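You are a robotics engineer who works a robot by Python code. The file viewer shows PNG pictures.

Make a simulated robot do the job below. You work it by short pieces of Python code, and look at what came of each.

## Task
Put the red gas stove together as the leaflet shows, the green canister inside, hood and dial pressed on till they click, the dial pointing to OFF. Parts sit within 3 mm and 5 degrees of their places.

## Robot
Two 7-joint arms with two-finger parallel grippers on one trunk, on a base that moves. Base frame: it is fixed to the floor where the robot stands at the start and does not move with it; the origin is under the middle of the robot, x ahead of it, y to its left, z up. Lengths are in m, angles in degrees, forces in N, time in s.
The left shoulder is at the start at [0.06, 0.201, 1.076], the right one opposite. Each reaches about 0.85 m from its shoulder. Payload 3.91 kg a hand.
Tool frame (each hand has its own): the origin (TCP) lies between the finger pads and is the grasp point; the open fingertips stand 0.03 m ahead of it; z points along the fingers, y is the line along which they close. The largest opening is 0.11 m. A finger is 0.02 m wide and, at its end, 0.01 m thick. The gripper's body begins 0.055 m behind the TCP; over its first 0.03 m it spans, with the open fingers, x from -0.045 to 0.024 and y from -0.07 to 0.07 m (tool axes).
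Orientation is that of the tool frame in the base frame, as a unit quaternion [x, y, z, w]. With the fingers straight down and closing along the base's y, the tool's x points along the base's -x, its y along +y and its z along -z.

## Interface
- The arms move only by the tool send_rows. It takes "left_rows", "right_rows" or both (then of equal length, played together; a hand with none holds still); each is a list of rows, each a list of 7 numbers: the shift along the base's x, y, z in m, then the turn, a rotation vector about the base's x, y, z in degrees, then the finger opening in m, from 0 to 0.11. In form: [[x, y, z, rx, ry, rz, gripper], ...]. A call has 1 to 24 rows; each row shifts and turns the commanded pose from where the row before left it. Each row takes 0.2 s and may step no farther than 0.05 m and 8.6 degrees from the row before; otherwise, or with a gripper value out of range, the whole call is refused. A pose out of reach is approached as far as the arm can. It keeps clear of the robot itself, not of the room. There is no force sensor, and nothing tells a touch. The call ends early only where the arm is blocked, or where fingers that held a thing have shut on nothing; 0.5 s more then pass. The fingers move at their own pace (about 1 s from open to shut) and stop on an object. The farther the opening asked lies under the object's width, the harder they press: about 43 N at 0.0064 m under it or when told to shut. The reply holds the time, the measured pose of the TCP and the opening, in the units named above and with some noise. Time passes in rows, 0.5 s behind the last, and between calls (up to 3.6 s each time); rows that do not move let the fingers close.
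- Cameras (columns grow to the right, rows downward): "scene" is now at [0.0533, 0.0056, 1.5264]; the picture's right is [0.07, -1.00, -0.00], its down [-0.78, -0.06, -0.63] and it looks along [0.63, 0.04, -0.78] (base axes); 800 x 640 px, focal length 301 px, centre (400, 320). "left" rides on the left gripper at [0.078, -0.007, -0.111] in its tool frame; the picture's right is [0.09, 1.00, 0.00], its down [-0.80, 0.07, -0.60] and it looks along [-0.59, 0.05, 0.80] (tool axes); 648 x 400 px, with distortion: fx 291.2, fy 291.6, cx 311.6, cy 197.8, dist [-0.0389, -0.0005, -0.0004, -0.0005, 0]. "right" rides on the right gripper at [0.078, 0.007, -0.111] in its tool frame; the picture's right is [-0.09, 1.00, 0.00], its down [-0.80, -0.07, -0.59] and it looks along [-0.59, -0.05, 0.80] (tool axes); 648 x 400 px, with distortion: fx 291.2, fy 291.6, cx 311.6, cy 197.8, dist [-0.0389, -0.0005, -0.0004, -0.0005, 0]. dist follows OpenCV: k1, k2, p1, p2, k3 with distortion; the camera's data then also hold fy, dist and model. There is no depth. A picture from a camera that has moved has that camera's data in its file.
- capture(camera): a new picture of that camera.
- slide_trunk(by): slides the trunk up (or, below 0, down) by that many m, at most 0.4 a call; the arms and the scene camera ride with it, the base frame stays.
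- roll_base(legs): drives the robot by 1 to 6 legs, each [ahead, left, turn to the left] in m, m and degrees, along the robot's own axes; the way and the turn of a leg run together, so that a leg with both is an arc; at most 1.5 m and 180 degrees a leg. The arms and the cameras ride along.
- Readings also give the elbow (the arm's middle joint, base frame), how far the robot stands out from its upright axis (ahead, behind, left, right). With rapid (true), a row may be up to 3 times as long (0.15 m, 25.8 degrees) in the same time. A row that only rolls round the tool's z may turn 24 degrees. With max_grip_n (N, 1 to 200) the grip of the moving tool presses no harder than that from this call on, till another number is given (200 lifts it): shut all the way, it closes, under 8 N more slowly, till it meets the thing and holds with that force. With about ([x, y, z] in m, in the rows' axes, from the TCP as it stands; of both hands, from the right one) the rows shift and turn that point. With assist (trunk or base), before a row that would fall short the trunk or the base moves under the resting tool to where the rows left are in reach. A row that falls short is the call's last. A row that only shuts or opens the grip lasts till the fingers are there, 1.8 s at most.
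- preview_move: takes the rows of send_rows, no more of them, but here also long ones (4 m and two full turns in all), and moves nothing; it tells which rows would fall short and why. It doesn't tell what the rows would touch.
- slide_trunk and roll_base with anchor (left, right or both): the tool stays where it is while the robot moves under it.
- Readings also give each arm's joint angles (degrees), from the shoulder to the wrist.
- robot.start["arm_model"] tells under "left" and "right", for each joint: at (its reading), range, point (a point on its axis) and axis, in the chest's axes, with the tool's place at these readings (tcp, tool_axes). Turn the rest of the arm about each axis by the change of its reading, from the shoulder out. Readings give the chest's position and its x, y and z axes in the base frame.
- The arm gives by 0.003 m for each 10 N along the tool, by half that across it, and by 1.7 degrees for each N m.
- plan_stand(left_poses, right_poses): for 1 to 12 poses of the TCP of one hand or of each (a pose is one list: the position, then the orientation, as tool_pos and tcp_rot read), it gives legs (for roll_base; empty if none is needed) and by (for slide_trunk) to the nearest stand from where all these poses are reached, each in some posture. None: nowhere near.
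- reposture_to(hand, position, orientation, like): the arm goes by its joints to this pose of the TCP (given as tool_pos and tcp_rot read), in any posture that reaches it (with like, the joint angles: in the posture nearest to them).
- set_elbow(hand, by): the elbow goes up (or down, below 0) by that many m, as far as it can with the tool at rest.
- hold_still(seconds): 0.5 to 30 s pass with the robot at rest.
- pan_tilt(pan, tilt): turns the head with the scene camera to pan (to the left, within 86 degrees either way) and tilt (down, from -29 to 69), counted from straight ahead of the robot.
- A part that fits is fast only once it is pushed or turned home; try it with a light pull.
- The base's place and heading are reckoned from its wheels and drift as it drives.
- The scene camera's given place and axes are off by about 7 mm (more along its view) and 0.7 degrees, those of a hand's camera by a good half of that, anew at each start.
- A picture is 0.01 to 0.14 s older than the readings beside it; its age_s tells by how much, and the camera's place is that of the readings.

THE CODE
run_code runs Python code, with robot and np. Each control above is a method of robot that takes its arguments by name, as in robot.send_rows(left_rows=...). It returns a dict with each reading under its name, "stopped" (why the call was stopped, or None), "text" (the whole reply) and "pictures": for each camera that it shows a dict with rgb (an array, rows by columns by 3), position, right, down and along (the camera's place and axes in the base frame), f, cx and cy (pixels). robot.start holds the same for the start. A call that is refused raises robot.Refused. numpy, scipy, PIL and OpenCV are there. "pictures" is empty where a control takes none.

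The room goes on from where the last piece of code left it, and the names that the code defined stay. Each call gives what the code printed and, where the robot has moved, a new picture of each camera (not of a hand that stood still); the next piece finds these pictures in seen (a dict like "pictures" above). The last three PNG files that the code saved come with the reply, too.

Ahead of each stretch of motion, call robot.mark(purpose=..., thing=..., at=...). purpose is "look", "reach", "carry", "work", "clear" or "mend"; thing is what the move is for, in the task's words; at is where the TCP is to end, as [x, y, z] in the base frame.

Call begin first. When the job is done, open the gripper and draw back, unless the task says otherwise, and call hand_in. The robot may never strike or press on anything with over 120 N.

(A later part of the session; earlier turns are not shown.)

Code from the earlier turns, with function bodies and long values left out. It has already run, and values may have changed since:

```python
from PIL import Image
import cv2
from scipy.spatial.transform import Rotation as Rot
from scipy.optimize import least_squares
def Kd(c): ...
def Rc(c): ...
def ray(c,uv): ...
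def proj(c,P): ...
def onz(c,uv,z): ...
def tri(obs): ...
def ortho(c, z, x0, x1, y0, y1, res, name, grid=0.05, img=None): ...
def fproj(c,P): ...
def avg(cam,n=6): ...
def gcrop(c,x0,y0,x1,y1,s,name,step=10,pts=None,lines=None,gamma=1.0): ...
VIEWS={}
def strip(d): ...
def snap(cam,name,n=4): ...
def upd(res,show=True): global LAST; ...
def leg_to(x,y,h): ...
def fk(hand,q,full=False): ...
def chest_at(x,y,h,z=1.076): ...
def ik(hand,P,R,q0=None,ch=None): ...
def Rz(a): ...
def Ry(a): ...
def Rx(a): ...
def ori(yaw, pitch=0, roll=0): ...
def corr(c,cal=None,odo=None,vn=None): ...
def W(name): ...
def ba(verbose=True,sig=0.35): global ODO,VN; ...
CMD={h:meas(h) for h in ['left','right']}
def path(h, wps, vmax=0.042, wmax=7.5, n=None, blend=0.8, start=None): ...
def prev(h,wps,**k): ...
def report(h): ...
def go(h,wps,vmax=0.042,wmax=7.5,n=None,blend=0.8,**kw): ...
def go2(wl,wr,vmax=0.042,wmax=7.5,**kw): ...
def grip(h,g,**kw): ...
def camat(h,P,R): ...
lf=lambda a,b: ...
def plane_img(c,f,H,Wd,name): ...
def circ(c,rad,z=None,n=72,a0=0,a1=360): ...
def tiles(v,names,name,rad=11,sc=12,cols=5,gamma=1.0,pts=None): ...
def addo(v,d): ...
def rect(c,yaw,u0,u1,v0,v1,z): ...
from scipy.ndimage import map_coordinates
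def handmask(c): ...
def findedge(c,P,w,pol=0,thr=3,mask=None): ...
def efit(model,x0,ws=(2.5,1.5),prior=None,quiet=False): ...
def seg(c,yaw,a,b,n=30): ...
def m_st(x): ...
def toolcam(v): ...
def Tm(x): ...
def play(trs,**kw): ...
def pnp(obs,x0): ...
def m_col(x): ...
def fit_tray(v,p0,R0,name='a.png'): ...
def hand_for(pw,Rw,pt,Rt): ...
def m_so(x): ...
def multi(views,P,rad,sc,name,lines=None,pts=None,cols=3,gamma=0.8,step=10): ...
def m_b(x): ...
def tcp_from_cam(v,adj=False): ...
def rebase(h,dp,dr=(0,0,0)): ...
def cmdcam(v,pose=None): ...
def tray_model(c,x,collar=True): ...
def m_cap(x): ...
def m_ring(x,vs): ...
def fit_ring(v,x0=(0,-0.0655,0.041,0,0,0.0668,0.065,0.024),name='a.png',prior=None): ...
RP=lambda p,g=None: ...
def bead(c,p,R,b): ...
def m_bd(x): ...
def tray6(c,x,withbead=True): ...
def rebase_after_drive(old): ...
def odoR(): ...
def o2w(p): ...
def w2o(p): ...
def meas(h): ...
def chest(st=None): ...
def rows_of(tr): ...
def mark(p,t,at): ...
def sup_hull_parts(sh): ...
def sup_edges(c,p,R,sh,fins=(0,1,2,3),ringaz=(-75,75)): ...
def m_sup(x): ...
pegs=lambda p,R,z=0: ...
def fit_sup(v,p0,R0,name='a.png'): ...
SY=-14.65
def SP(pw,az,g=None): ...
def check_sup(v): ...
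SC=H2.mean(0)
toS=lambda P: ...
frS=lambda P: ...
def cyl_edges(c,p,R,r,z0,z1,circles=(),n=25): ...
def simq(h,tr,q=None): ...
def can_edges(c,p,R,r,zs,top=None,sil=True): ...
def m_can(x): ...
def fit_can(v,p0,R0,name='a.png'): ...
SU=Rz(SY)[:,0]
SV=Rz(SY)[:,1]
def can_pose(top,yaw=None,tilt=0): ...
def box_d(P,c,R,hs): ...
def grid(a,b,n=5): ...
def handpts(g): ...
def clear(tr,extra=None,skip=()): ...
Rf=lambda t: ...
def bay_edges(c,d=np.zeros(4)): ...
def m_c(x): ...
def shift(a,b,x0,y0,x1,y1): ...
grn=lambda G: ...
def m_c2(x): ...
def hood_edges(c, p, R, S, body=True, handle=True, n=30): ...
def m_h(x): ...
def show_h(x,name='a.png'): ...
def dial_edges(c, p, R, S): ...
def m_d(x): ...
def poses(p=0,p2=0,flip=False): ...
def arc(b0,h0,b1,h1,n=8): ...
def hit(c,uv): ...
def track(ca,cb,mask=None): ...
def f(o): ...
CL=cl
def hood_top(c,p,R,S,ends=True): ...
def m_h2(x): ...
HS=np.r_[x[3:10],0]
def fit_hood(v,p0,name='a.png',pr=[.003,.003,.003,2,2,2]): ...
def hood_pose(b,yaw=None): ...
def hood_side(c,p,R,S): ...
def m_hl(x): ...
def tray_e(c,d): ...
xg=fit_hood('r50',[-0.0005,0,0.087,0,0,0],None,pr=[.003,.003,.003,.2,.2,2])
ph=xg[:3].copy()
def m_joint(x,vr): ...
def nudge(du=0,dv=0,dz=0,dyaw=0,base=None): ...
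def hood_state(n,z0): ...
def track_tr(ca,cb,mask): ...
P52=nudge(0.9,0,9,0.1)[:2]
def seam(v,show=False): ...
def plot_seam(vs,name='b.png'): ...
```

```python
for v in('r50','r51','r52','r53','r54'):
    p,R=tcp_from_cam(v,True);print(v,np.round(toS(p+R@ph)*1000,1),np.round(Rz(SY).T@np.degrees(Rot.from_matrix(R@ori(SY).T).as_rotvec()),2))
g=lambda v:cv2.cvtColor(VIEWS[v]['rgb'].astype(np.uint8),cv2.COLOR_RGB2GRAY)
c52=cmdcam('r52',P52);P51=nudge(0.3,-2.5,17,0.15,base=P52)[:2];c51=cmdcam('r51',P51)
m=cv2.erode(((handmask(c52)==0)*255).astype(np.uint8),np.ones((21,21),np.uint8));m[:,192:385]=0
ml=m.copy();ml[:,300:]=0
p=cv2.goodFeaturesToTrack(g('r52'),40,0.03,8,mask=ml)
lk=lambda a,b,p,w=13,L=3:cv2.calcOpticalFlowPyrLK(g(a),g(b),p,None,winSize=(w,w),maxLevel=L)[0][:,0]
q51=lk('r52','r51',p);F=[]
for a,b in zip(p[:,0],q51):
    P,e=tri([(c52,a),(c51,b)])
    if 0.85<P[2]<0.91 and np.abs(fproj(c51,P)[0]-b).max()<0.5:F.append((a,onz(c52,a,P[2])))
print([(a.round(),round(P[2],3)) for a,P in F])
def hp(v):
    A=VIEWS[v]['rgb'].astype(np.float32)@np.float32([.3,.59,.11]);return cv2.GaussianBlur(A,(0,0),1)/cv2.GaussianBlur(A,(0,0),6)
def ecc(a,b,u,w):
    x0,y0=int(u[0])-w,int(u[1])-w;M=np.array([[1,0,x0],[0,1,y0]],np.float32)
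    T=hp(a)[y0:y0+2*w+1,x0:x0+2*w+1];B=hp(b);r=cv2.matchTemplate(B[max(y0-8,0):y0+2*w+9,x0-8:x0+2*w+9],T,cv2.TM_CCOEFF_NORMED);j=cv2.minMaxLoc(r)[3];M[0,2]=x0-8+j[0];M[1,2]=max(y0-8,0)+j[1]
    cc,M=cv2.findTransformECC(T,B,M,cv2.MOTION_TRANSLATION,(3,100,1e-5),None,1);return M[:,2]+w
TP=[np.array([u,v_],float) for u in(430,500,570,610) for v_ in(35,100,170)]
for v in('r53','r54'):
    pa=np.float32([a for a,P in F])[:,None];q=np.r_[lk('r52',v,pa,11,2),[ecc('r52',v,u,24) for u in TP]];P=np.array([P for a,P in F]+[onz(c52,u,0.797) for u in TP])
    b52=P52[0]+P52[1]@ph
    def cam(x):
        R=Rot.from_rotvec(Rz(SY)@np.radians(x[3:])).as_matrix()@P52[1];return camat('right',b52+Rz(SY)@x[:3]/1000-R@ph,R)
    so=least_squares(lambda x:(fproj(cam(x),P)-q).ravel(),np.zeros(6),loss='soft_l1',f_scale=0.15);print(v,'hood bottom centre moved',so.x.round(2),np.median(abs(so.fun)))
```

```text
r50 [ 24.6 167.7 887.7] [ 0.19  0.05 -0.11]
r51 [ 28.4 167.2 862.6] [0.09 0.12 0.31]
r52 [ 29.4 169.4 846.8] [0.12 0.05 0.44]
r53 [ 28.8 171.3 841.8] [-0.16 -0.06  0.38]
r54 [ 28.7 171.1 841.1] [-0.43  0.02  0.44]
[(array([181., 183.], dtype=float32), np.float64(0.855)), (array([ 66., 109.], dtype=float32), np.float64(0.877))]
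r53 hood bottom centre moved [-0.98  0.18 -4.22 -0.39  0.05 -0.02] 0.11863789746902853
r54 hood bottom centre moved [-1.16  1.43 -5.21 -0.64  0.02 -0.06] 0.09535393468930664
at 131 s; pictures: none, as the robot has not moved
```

```python
R0=Rot.from_rotvec(np.radians(xg[3:])).as_matrix()@np.diag([1.,-1,-1])
for v in('r49','r50','r51','r52','r53','r54'):
    ct=toolcam(v);o=hood_top(ct,ph,R0,HS);r=[]
    for k in(0,1):
        e,n,ok=findedge(ct,o[k][1],2.5);dd=((e-fproj(ct,o[k][1]))*n).sum(1)*np.sign(n[:,0]);r.append((round(e[ok,0].mean()),round(float(np.median(dd[ok][:12])),2),round(float(np.median(dd[ok][-12:])),2)))
    print(v,r,shift('r50',v,285,100,320,135),shift('r50',v,322,130,350,175))
snap('scene','s54')
out=[gcrop(VIEWS[v]['rgb'],x0,y0,x0+36,y0+36,12,None,step=0,gamma=0.6) for x0,y0 in((112,72),(232,176)) for v in('l52','l53','l54')]
Image.fromarray(np.vstack([np.hstack(out[:3]),np.hstack(out[3:])])).save('a.png')
out=[gcrop(VIEWS[v]['rgb'],175,0,265,150,5,None,step=0,gamma=0.45) for v in('r52','r53','r54')]
Image.fromarray(np.hstack(out)).save('b.png')
```

```text
r49 [(232, 0.64, 0.26), (375, 1.0, 0.91)] (array([ 5.36, -0.51]), 0.786) (array([-0.17, -0.13]), 0.893)
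r50 [(231, -0.0, -0.05), (374, -0.18, 0.02)] (array([0., 0.]), 1.0) (array([0., 0.]), 1.0)
r51 [(230, -0.74, -0.79), (374, -0.44, -0.13)] (array([0.  , 0.01]), 0.998) (array([0.02, 0.1 ]), 0.995)
r52 [(230, -0.7, -0.75), (374, -0.64, -0.17)] (array([0.01, 0.05]), 0.998) (array([0.04, 0.14]), 0.993)
r53 [(230, -1.55, -1.75), (373, -1.5, -1.22)] (array([0.05, 0.08]), 0.997) (array([0.12, 0.17]), 0.993)
r54 [(220, -2.22, -2.22), (371, -2.43, -2.47)] (array([0.06, 0.18]), 0.992) (array([0.2 , 0.07]), 0.994)
at 131 s; pictures: a.png, b.png
```

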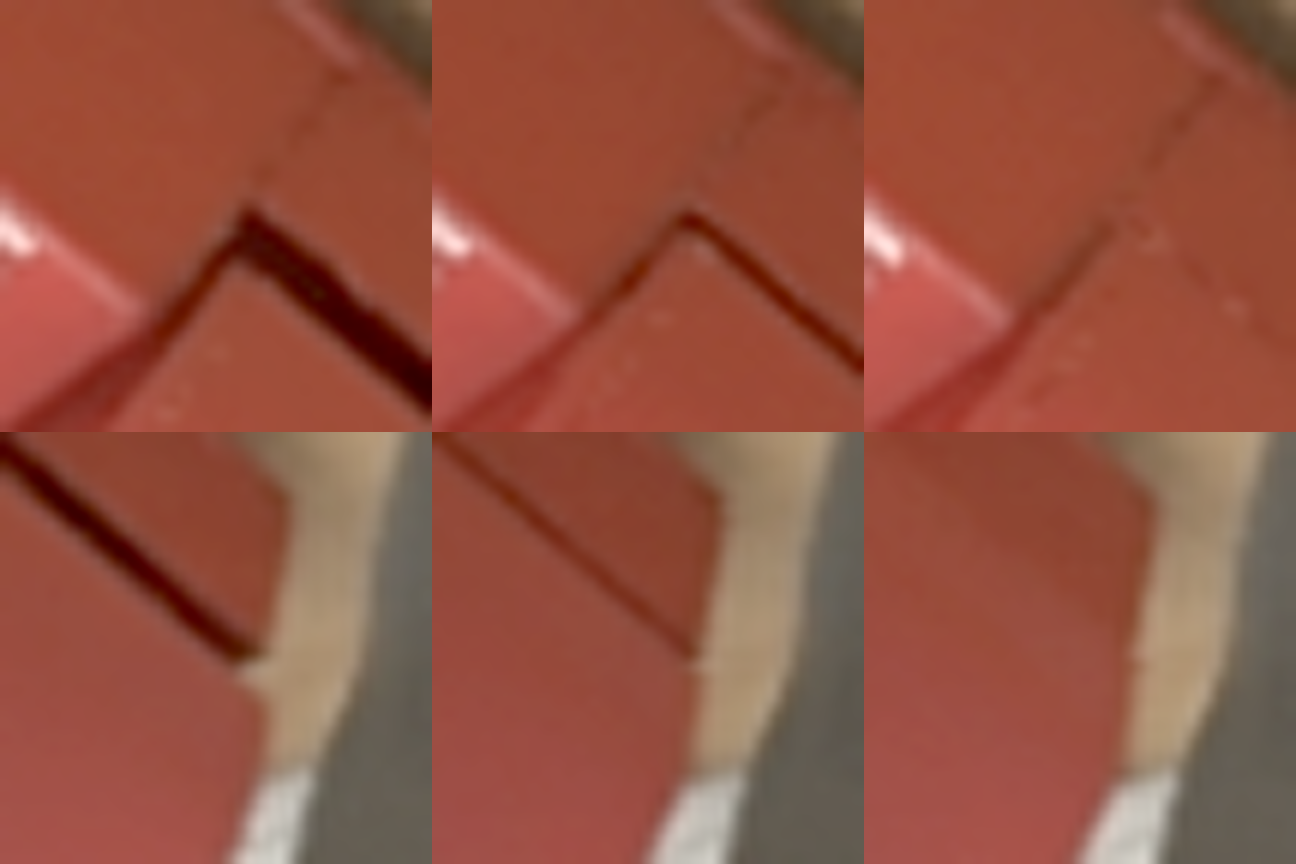

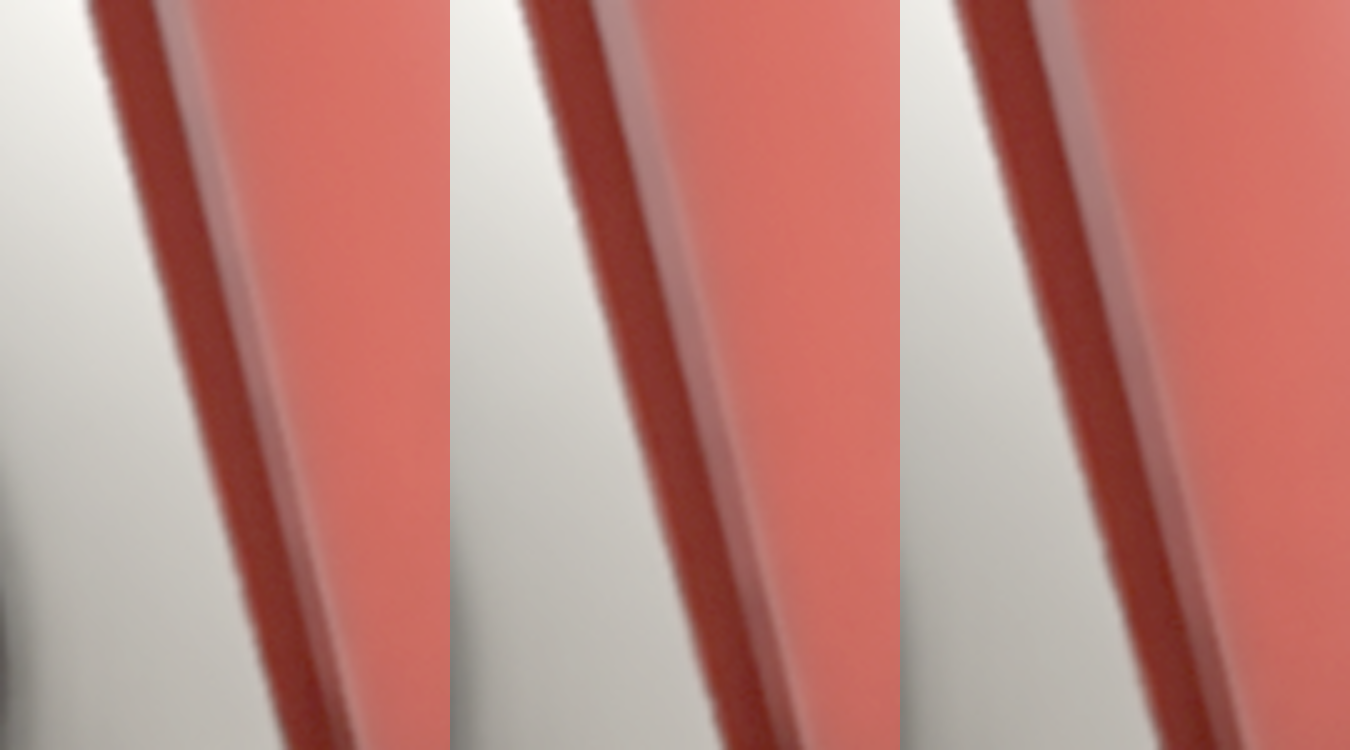

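```python
def vprof(c,z,u0,u1,v0=0.10,v1=0.225,st=0.0001):
    vs=np.arange(v0,v1,st);us=np.linspace(u0,u1,30)
    P=SC[None,None,:2]+us[:,None,None]*SU[:2]+vs[None,:,None]*SV[:2];P=np.concatenate([P,np.full(P.shape[:2]+(1,),z)],2)
    q=fproj(c,P.reshape(-1,3)).reshape(30,-1,2)
    return vs,np.stack([map_coordinates(c['rgb'][...,k].astype(float),[q[...,1],q[...,0]],order=3,mode='nearest') for k in range(3)],-1)
rows=[]
cs=[('r42',cmdcam('r42',can_pose(frS([-0.0513,0.1699,0.881]))[:2]),-0.075,-0.06),('r43',cmdcam('r43',can_pose(frS([-0.0513,0.1699,0.856]))[:2]),-0.06,-0.047),('r52',c52,-0.05,-0.03)]
for nm,c,u0,u1 in cs:
    print(nm,fproj(c,[frS([u0,0.13,0.8364]),frS([u1,0.13,0.8364])]).round())
    for z in(0.8364,0.8402):
        vs,I=vprof(c,z,u0,u1);I=cv2.resize((255*np.clip(I/255,0,1)**0.5).astype(np.uint8),(len(vs),110))
        for k in range(100,225,2):
            cv2.line(I,((k-100)*10,0),((k-100)*10,14 if k%10==0 else 6),(0,255,255),1)
            if k%10==0:cv2.putText(I,str(k),((k-100)*10-12,28),0,0.4,(0,255,255),1)
        cv2.putText(I,'%s z=%.4f'%(nm,z),(600,90),0,0.6,(0,255,0),1);rows.append(I)
Image.fromarray(np.vstack(rows)).save('a.png')
gcrop(VIEWS['r54']['rgb'],160,0,420,250,4,'b.png',step=20,gamma=0.6)
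```

```text
r42 [[174. -80.]
 [189. -33.]]
r43 [[173.  -9.]
 [188.  28.]]
r52 [[226. -20.]
 [234.  20.]]
at 131 s; pictures: a.png, b.png
```

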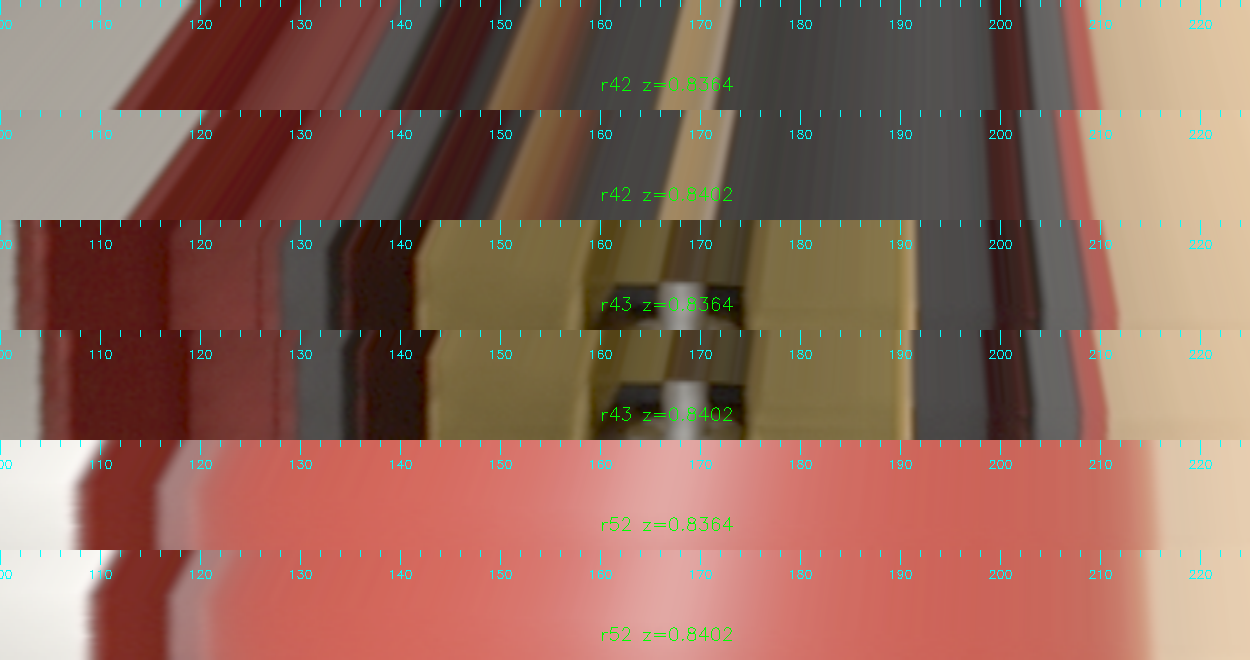

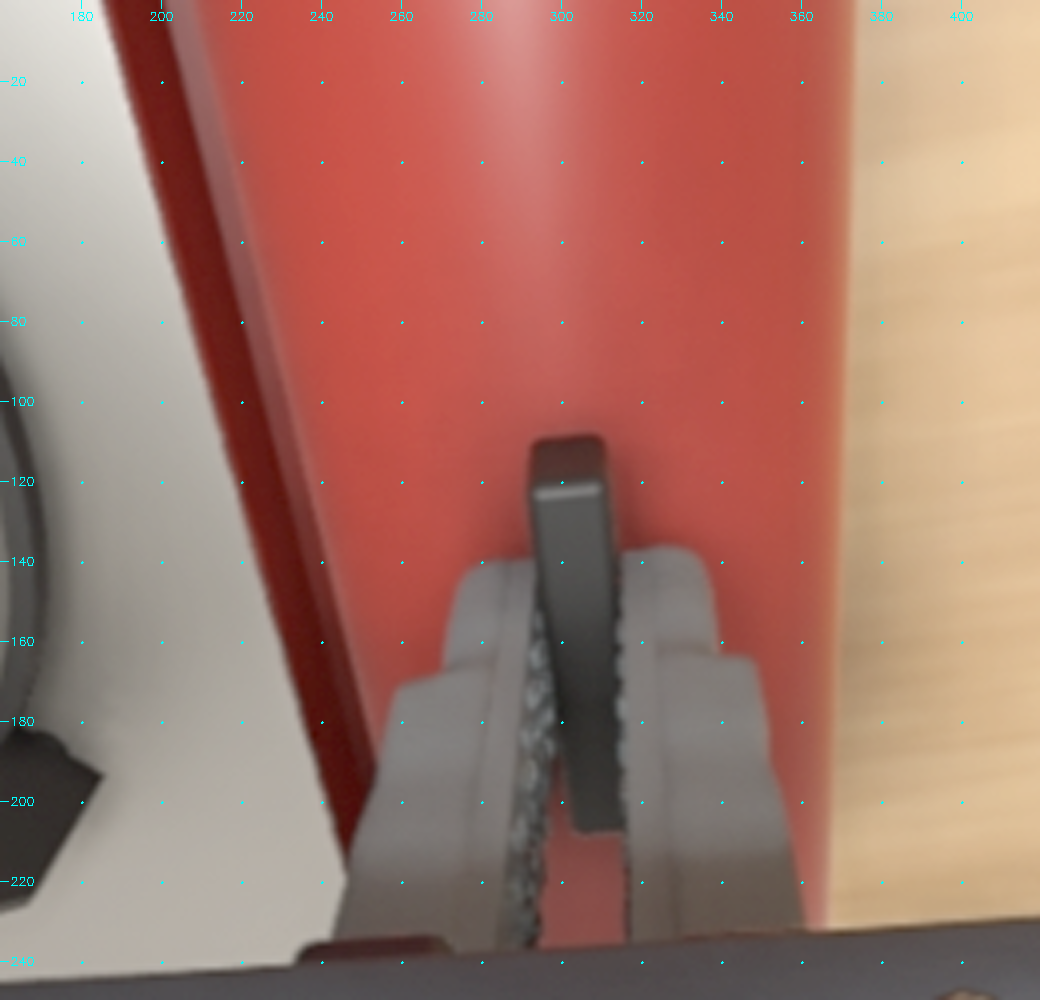

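```python
def edge_x(v,rows,xc,f,w=5):
    I=VIEWS[v]['rgb'].astype(float);F=f(I);out=[]
    xs=np.arange(-w,w+0.01,0.1)
    pr=np.mean([map_coordinates(F,[np.full(len(xs),r),xc(r)+xs],order=3) for r in rows],0)
    return xs,pr
ct=toolcam('r48');o=hood_top(ct,np.array([-0.0007,0.0002,0.0871]),np.diag([1.,-1,-1]),HS)
fx=[(lambda q:(lambda r:np.interp(r,q[::-1,1],q[::-1,0])))(fproj(ct,k[1])) for k in o[:4]]
im=np.full((900,1220,3),255,np.uint8)
cols=dict(zip(('r48','r49','r50','r52','r53','r54'),((0,0,0),(150,150,150),(200,0,200),(255,0,0),(0,160,0),(0,0,255))))
for v,col in cols.items():
    for j,(k,rows,f,sc) in enumerate(((0,range(60,110),lambda I:I[...,0]-I[...,1],2),(1,range(60,110),lambda I:I[...,1]/I[...,0]*200,1.4),(2,range(125,137),lambda I:I[...,0]-I[...,1],2),(3,range(124,134),lambda I:I[...,0]-I[...,1],2))):
        xs,pr=edge_x(v,rows,fx[k],f,10)
        cv2.polylines(im,[np.c_[(xs+10)*30+610*(j%2),450*(j//2)+400-pr*sc].astype(np.int32)],False,col,1,cv2.LINE_AA)
for j in(0,1):
    for k in range(-10,11,2):cv2.line(im,((k+10)*30+610*j,0),((k+10)*30+610*j,900),(220,220,220),1);cv2.putText(im,str(k),((k+10)*30+610*j,12),0,0.4,(0,0,0),1)
Image.fromarray(im).save('a.png')
```

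```text
at 131 s; pictures: a.png
```

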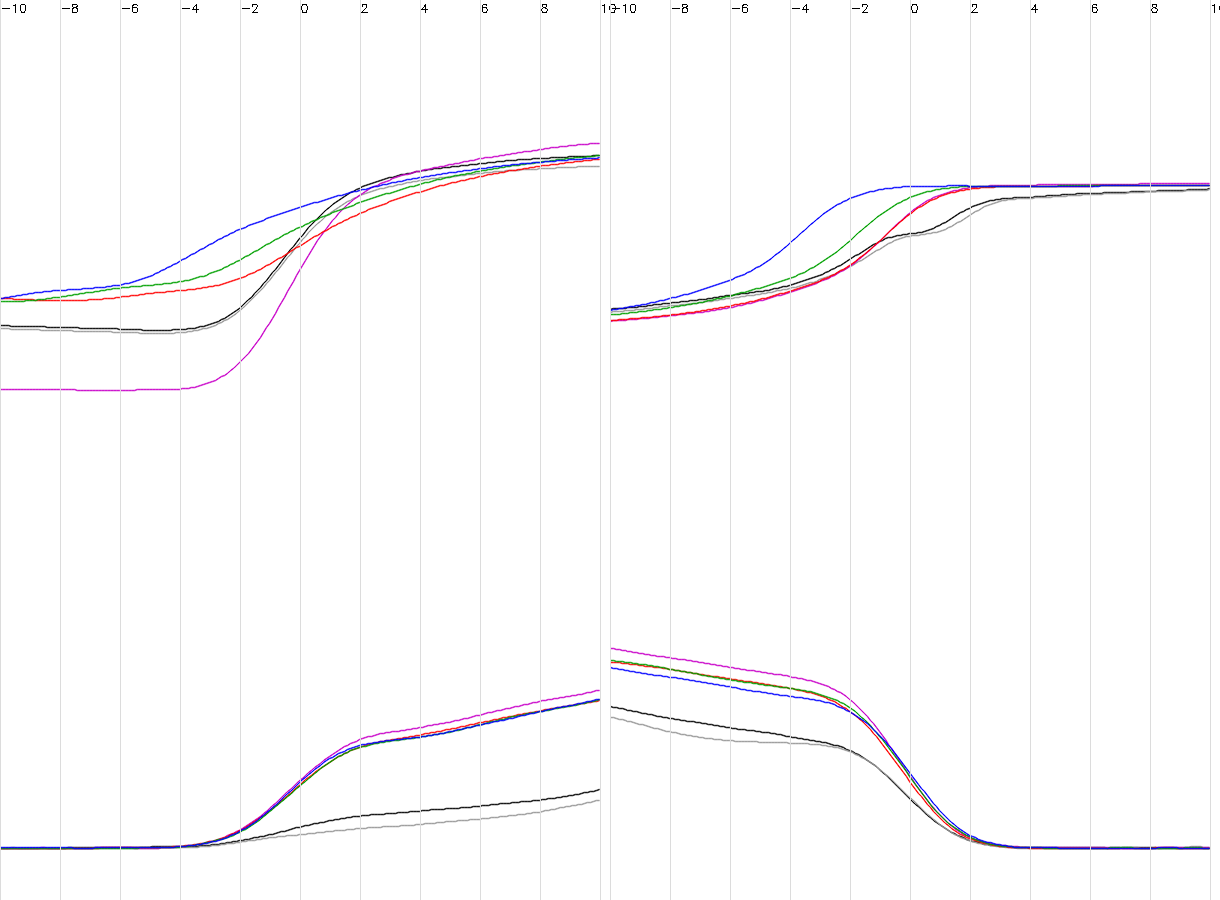

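```python
w=nudge(-1.0,-1.5,-2.0,-0.25,base=P52)
mark('mend','hood',nudge(-1.0,-1.5,-7.3,base=P52)[0])
go('right',[nudge(-1.0,-0.6,-4.5,-0.15,base=P52),w],vmax=0.006)
def hstate(n):
    v='r%d'%n;snap('right',v);snap('left','l%d'%n);CL['rgb']=VIEWS['l%d'%n]['rgb']
    pa=np.float32([a for a,P in F])[:,None];q=np.r_[lk('r52',v,pa,11,2),[ecc('r52',v,u,24) for u in TP]];P=np.array([P for a,P in F]+[onz(c52,u,0.797) for u in TP])
    so=least_squares(lambda x:(fproj(cam(x),P)-q).ravel(),np.zeros(6),loss='soft_l1',f_scale=0.15)
    print(v,'hand (at hood bottom) moved',so.x.round(2),round(np.median(abs(so.fun)),2),'cmd',np.round(Rz(SY).T@(CMD['right'][0]-P52[0])*1000,1))
    p,R=tcp_from_cam(v,True);print('reading',np.round(toS(p+R@ph)*1000,1),np.round(Rz(SY).T@np.degrees(Rot.from_matrix(R@ori(SY).T).as_rotvec()),2))
    e=[]
    for k in('r52',v):
        xs,pr=edge_x(k,range(60,110),fx[1],lambda I:I[...,1]/I[...,0],8);e.append(xs[np.gradient(pr).argmax()])
    print('roll in grip',round((e[1]-e[0])*0.69,2),'handle',shift('r52',v,285,100,320,135),'stove',shift('l46','l%d'%n,35,40,120,95))
    plot_seam(['l52','l53','l54','l%d'%n])
    gcrop(CL,110,70,270,215,7,'a.png',step=20,gamma=0.6)
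hstate(55)
```

```text
right pos [0.7393 0.2047 0.9324] err mm [-1.5  1.2  1.6] rot err [-0.03 -0.23  0.16] gap 0.0091 q [0.0, 33.1, -5.1, 98.5, -23.3, 49.1, 60.1] chest z 1.0757 t 132.0
r55 hand (at hood bottom) moved [-1.   -1.9  -1.27 -0.19 -0.11 -0.41] 0.13 cmd [-1.  -1.5 -2. ]
reading [ 28.5 167.6 845.5] [-0.1  -0.04  0.02]
roll in grip -0.69 handle (array([-0.11,  0.15]), 0.997) stove (array([-0.13, -0.32]), 0.997)
l52 [5.09, 4.89, 4.46, 4.23] [3.75, 3.0, 2.75, 2.5] [0.16, 0.15, 0.19, 0.19]
l53 [1.41, 1.32, 0.97, 0.65] [0.5, 0.5, 0.25, 0.0] [0.45, 0.51, 0.6, 0.71]
l54 [-0.13, -0.01, -0.36, -0.61] [-3.25, -6.0, -8.0, -8.0] [1.0, 1.0, 1.0, 1.0]
l55 [5.02, 5.12, 4.84, 4.75] [4.75, 4.75, 3.5, 2.75] [0.2, 0.21, 0.3, 0.33]
at 132 s; pictures: scene, right, b.png, a.png
```

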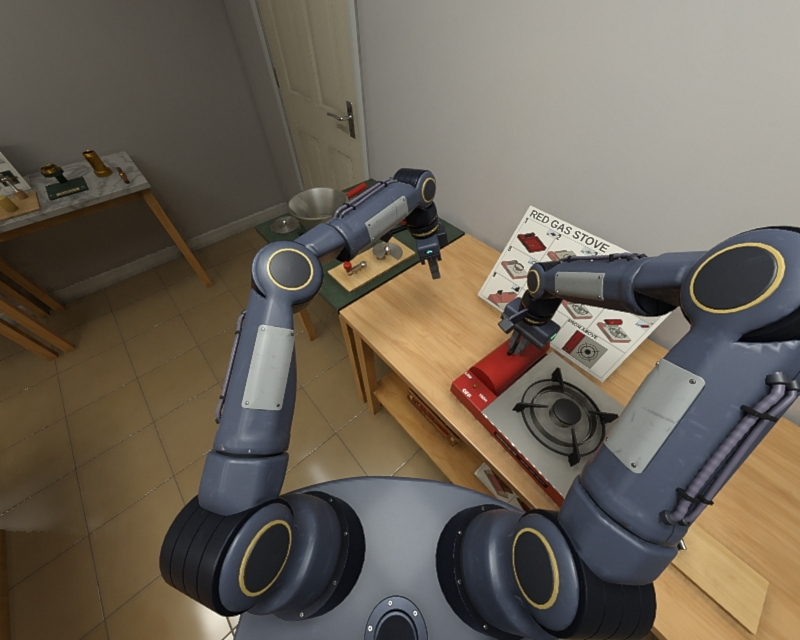

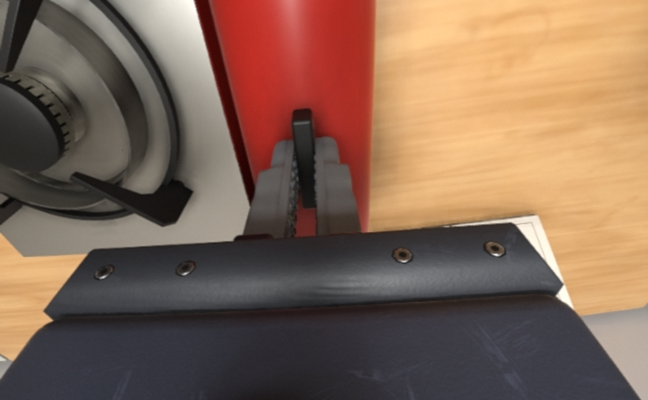

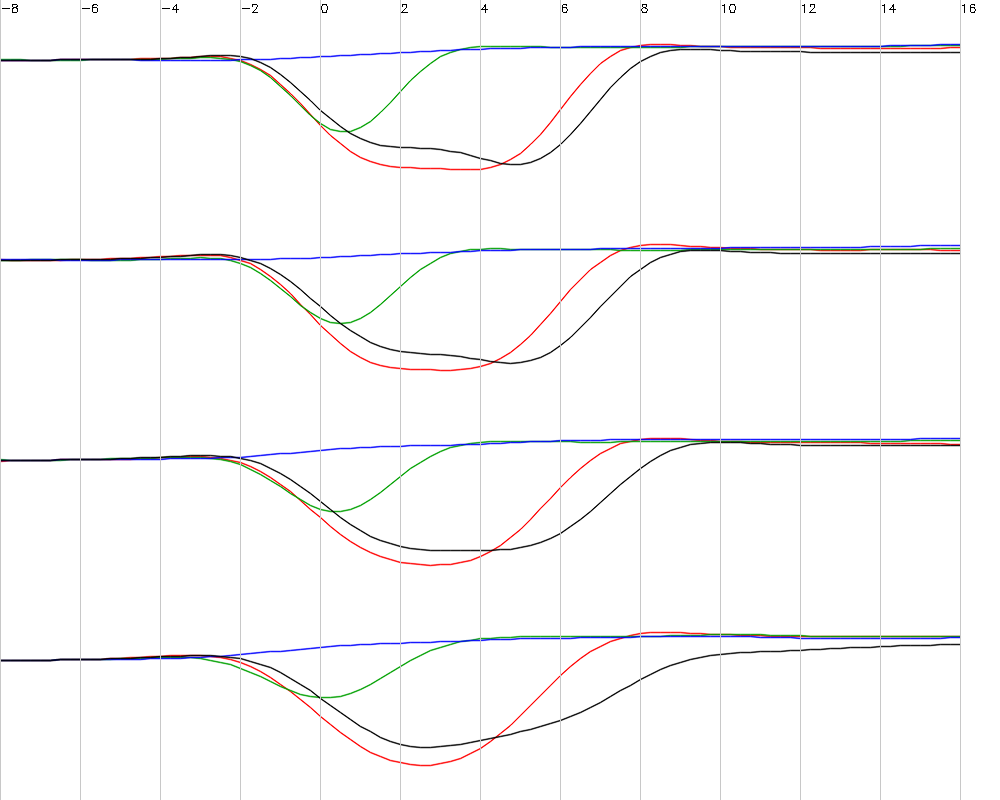

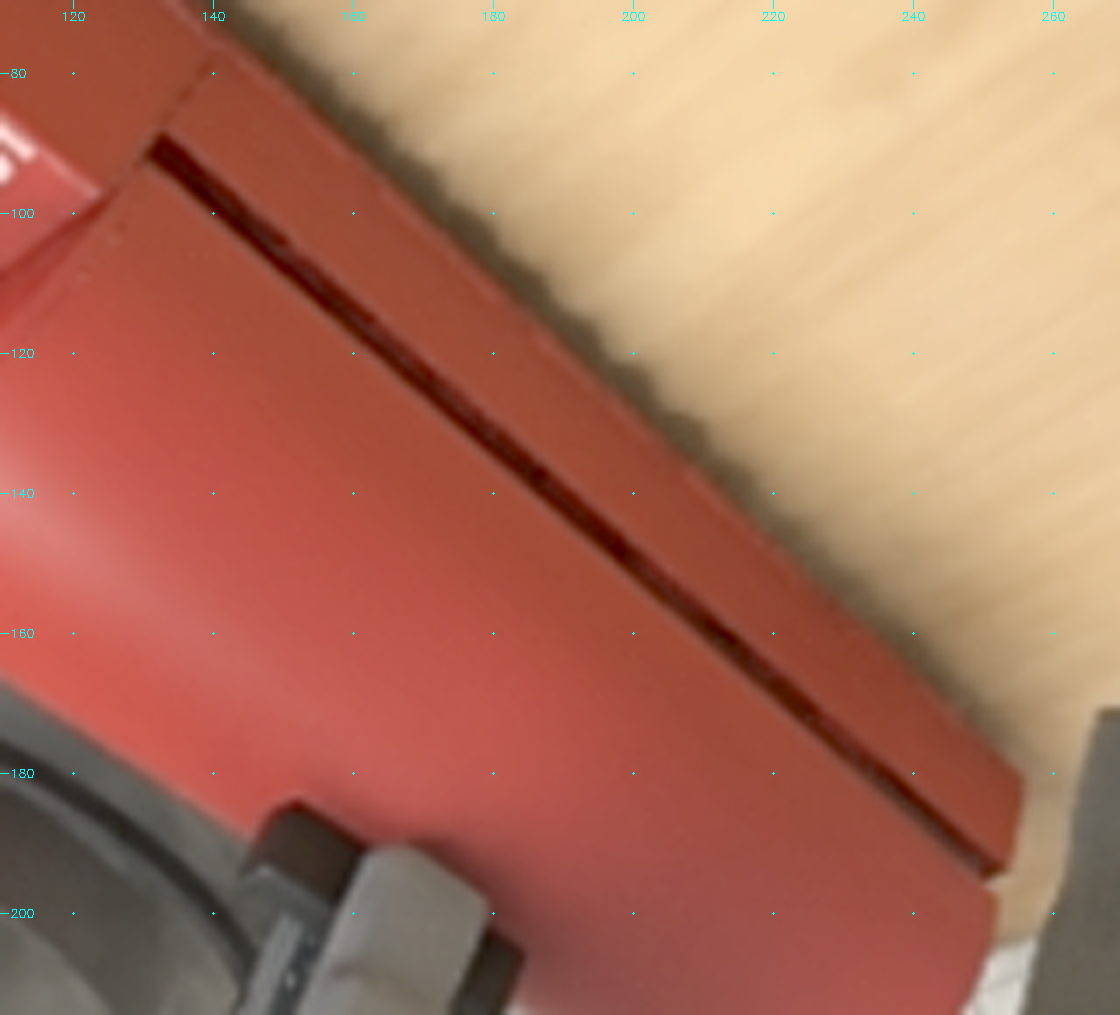

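```python
def nudge6(du=0,dv=0,dz=0,rx=0,ry=0,rz=0,pt=None,base=None):
    P,R=(base or CMD['right'])[:2];pt=ph if pt is None else pt
    R2=Rot.from_rotvec(Rz(SY)@np.radians([rx,ry,rz])).as_matrix()@R
    return P+R@pt+Rz(SY)@np.array([du,dv,dz])/1000-R2@pt,R2,None
go('right',[nudge6(0,1.1,-0.3,0.8,0,0.2),nudge6(0,1.1,-5.0,0.8,0,0.2)],vmax=0.002,wmax=0.5,blend=0.3)
hstate(56)
```

```text
right pos [0.7389 0.2044 0.926 ] err mm [-1.9  1.   0.2] rot err [-0.37 -0.31 -0.05] gap 0.0091 q [0.4, 33.3, -5.2, 99.3, -23.3, 47.3, 60.0] chest z 1.0757 t 133.8
r56 hand (at hood bottom) moved [-1.   -1.76 -6.95  0.55 -0.13 -0.37] 0.1 cmd [-1.  -1.6 -7. ]
reading [ 29.7 169.  839.2] [ 0.59 -0.33  0.01]
roll in grip -0.69 handle (array([-0.15,  0.18]), 0.998) stove (array([-0.27, -0.06]), 0.997)
l52 [5.09, 4.89, 4.46, 4.23] [3.75, 3.0, 2.75, 2.5] [0.16, 0.15, 0.19, 0.19]
l53 [1.41, 1.32, 0.97, 0.65] [0.5, 0.5, 0.25, 0.0] [0.45, 0.51, 0.6, 0.71]
l54 [-0.13, -0.01, -0.36, -0.61] [-3.25, -6.0, -8.0, -8.0] [1.0, 1.0, 1.0, 1.0]
l56 [0.67, 0.91, 0.71, 1.03] [0.25, 0.5, 0.5, 0.5] [0.69, 0.67, 0.7, 0.63]
at 134 s; pictures: scene, right, b.png, a.png
```

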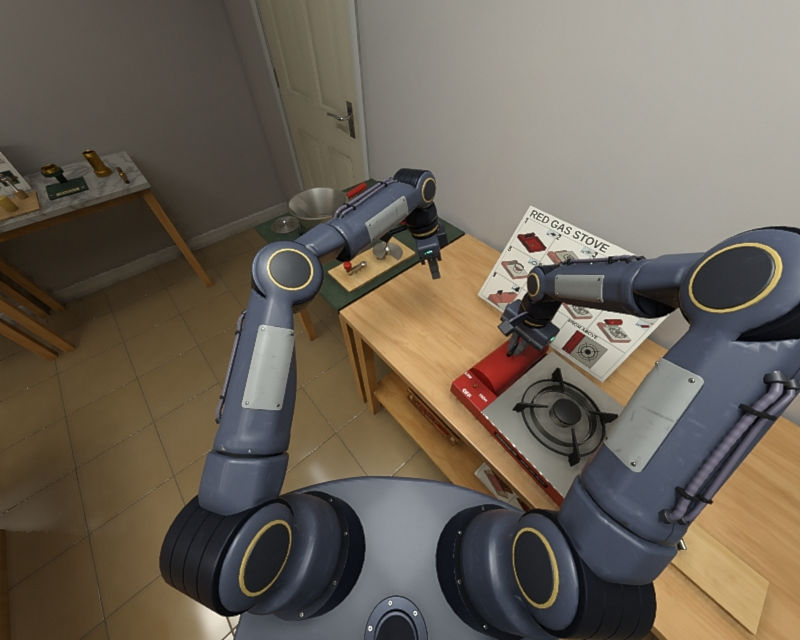

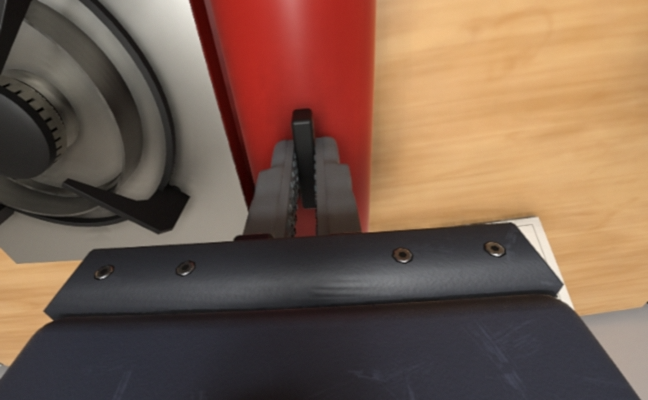

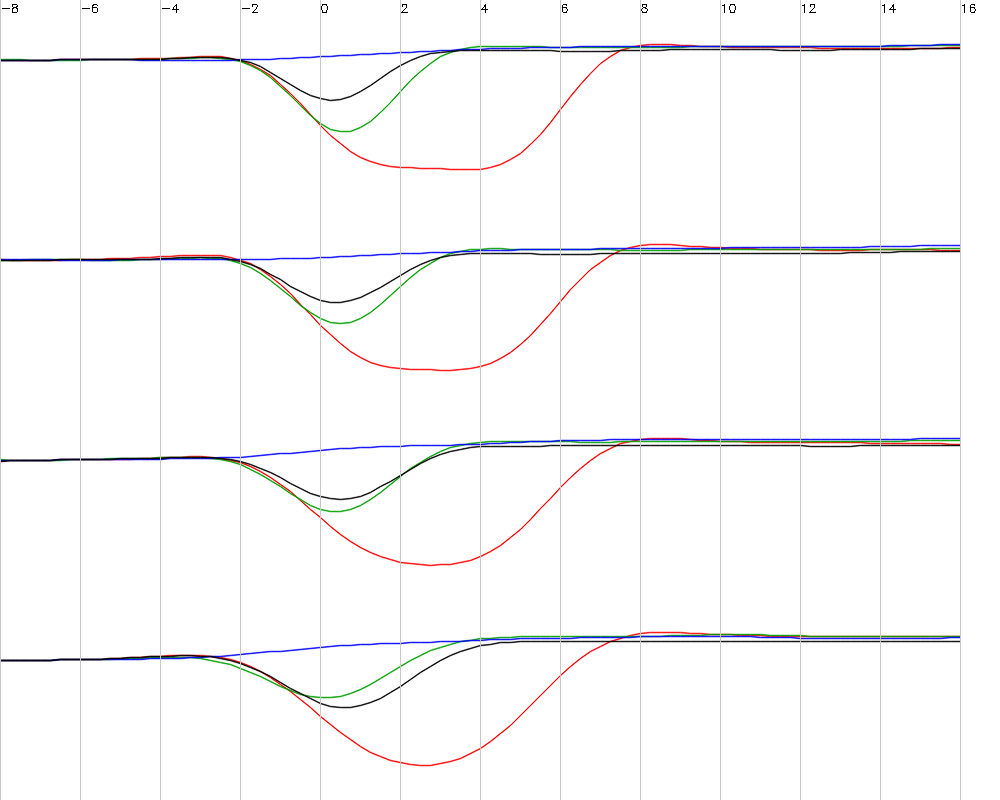

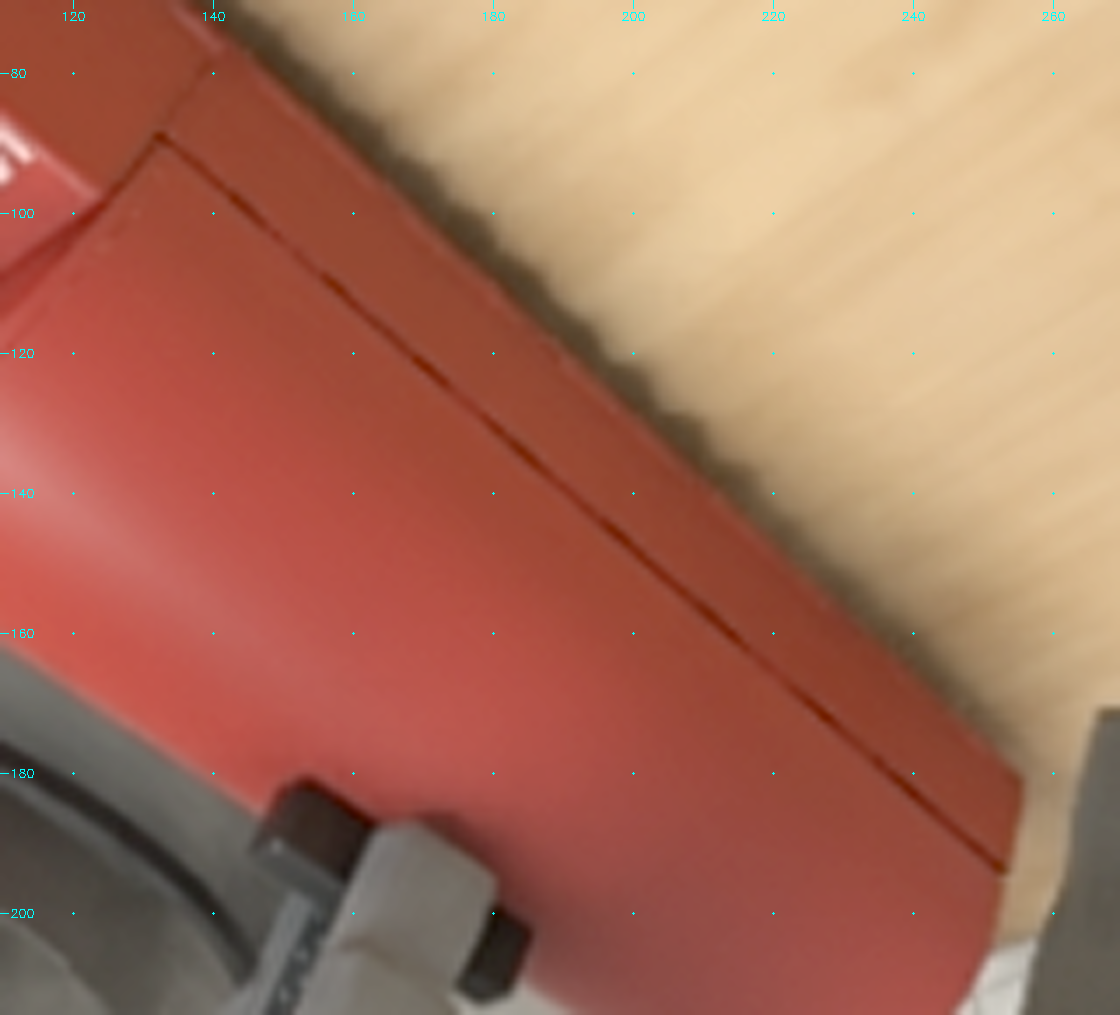

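```python
P56=(CMD['right'][0].copy(),CMD['right'][1].copy())
mark('work','hood',nudge(0,0,-1)[0])
go('right',[nudge6(0,0.3,-11.5,0,0,0.1)],vmax=0.004)
hstate(57)
```

```text
right pos [0.7408 0.2034 0.9251] err mm [-0.1 -0.4 10.8] rot err [-0.23 -0.09 -0.26] gap 0.0091 q [0.6, 34.1, -5.2, 98.5, -23.1, 47.6, 59.8] chest z 1.0766 t 135.0
r57 hand (at hood bottom) moved [-0.5  -1.71 -8.79  0.46  0.05 -0.42] 0.14 cmd [ -1.   -1.3 -18.5]
reading [ 30.  169.5 839.4] [ 0.49 -0.18  0.01]
roll in grip -0.69 handle (array([-0.21,  0.2 ]), 0.998) stove (array([0.37, 0.24]), 0.997)
l52 [5.09, 4.89, 4.46, 4.23] [3.75, 3.0, 2.75, 2.5] [0.16, 0.15, 0.19, 0.19]
l53 [1.41, 1.32, 0.97, 0.65] [0.5, 0.5, 0.25, 0.0] [0.45, 0.51, 0.6, 0.71]
l54 [-0.13, -0.01, -0.36, -0.61] [-3.25, -6.0, -8.0, -8.0] [1.0, 1.0, 1.0, 1.0]
l57 [-0.17, -0.05, -0.39, -0.47] [-8.0, -8.0, -8.0, -8.0] [0.99, 1.0, 1.0, 1.0]
at 135 s; pictures: scene, b.png, a.png
```

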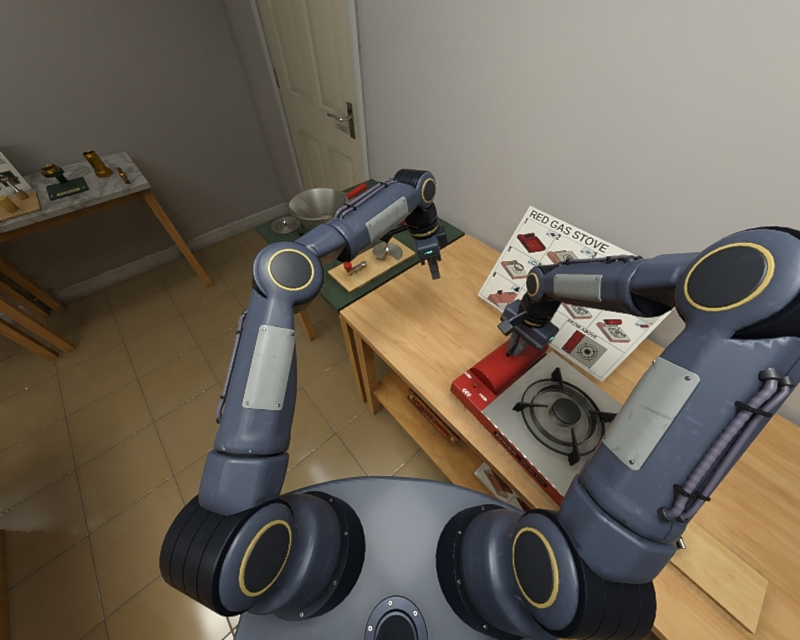

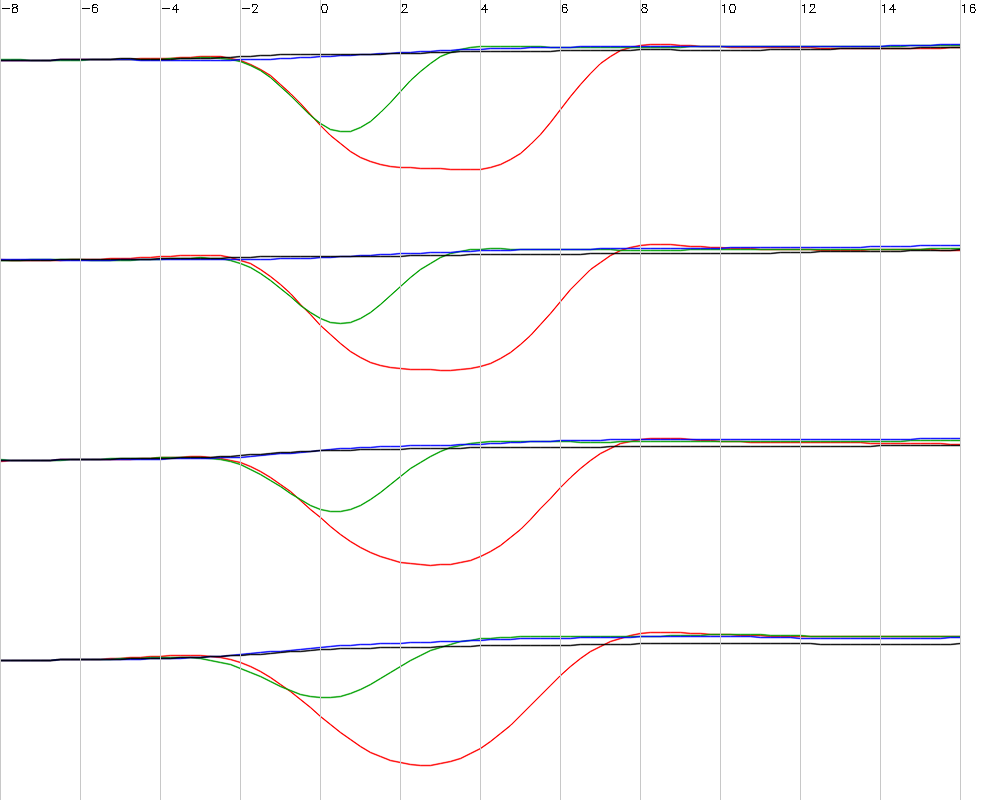

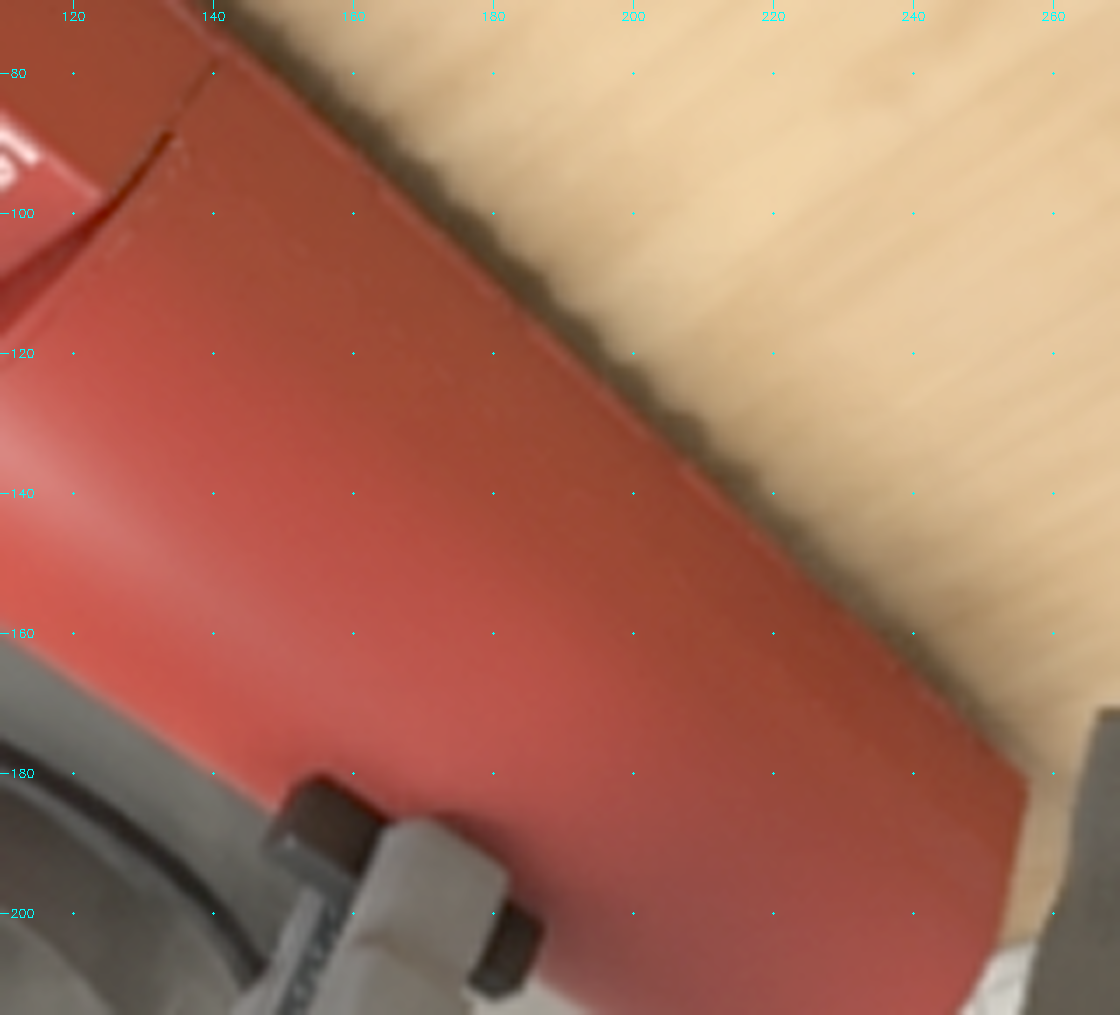

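```python
go('right',[nudge6(0.3,-0.2,12.4,0,0,0)],vmax=0.005)
hstate(58)
print(shift('l57','l58',140,172,165,196),shift('l57','l58',240,172,260,200))
```

```text
right pos [0.7408 0.2034 0.9251] err mm [-0.3 -0.1 -1.6] rot err [-0.47 -0.18 -0.03] gap 0.0091 q [0.3, 33.7, -5.3, 98.9, -23.2, 47.6, 59.9] chest z 1.0758 t 136.0
r58 hand (at hood bottom) moved [-0.81 -1.46 -8.59  0.22 -0.22 -0.46] 0.15 cmd [-0.7 -1.5 -6.1]
reading [ 30.1 169.5 839.4] [ 0.43 -0.18  0.02]
roll in grip -0.62 handle (array([-0.12,  0.2 ]), 0.998) stove (array([-0.71, -0.27]), 0.997)
l52 [5.09, 4.89, 4.46, 4.23] [3.75, 3.0, 2.75, 2.5] [0.16, 0.15, 0.19, 0.19]
l53 [1.41, 1.32, 0.97, 0.65] [0.5, 0.5, 0.25, 0.0] [0.45, 0.51, 0.6, 0.71]
l54 [-0.13, -0.01, -0.36, -0.61] [-3.25, -6.0, -8.0, -8.0] [1.0, 1.0, 1.0, 1.0]
l58 [-0.19, -0.08, -0.3, -0.53] [-8.0, -8.0, -8.0, -8.0] [1.0, 0.99, 1.0, 0.99]
(array([-0.97, -0.24]), 0.997) (array([-0.68, -0.19]), 0.996)
at 136 s; pictures: scene, b.png, a.png
```

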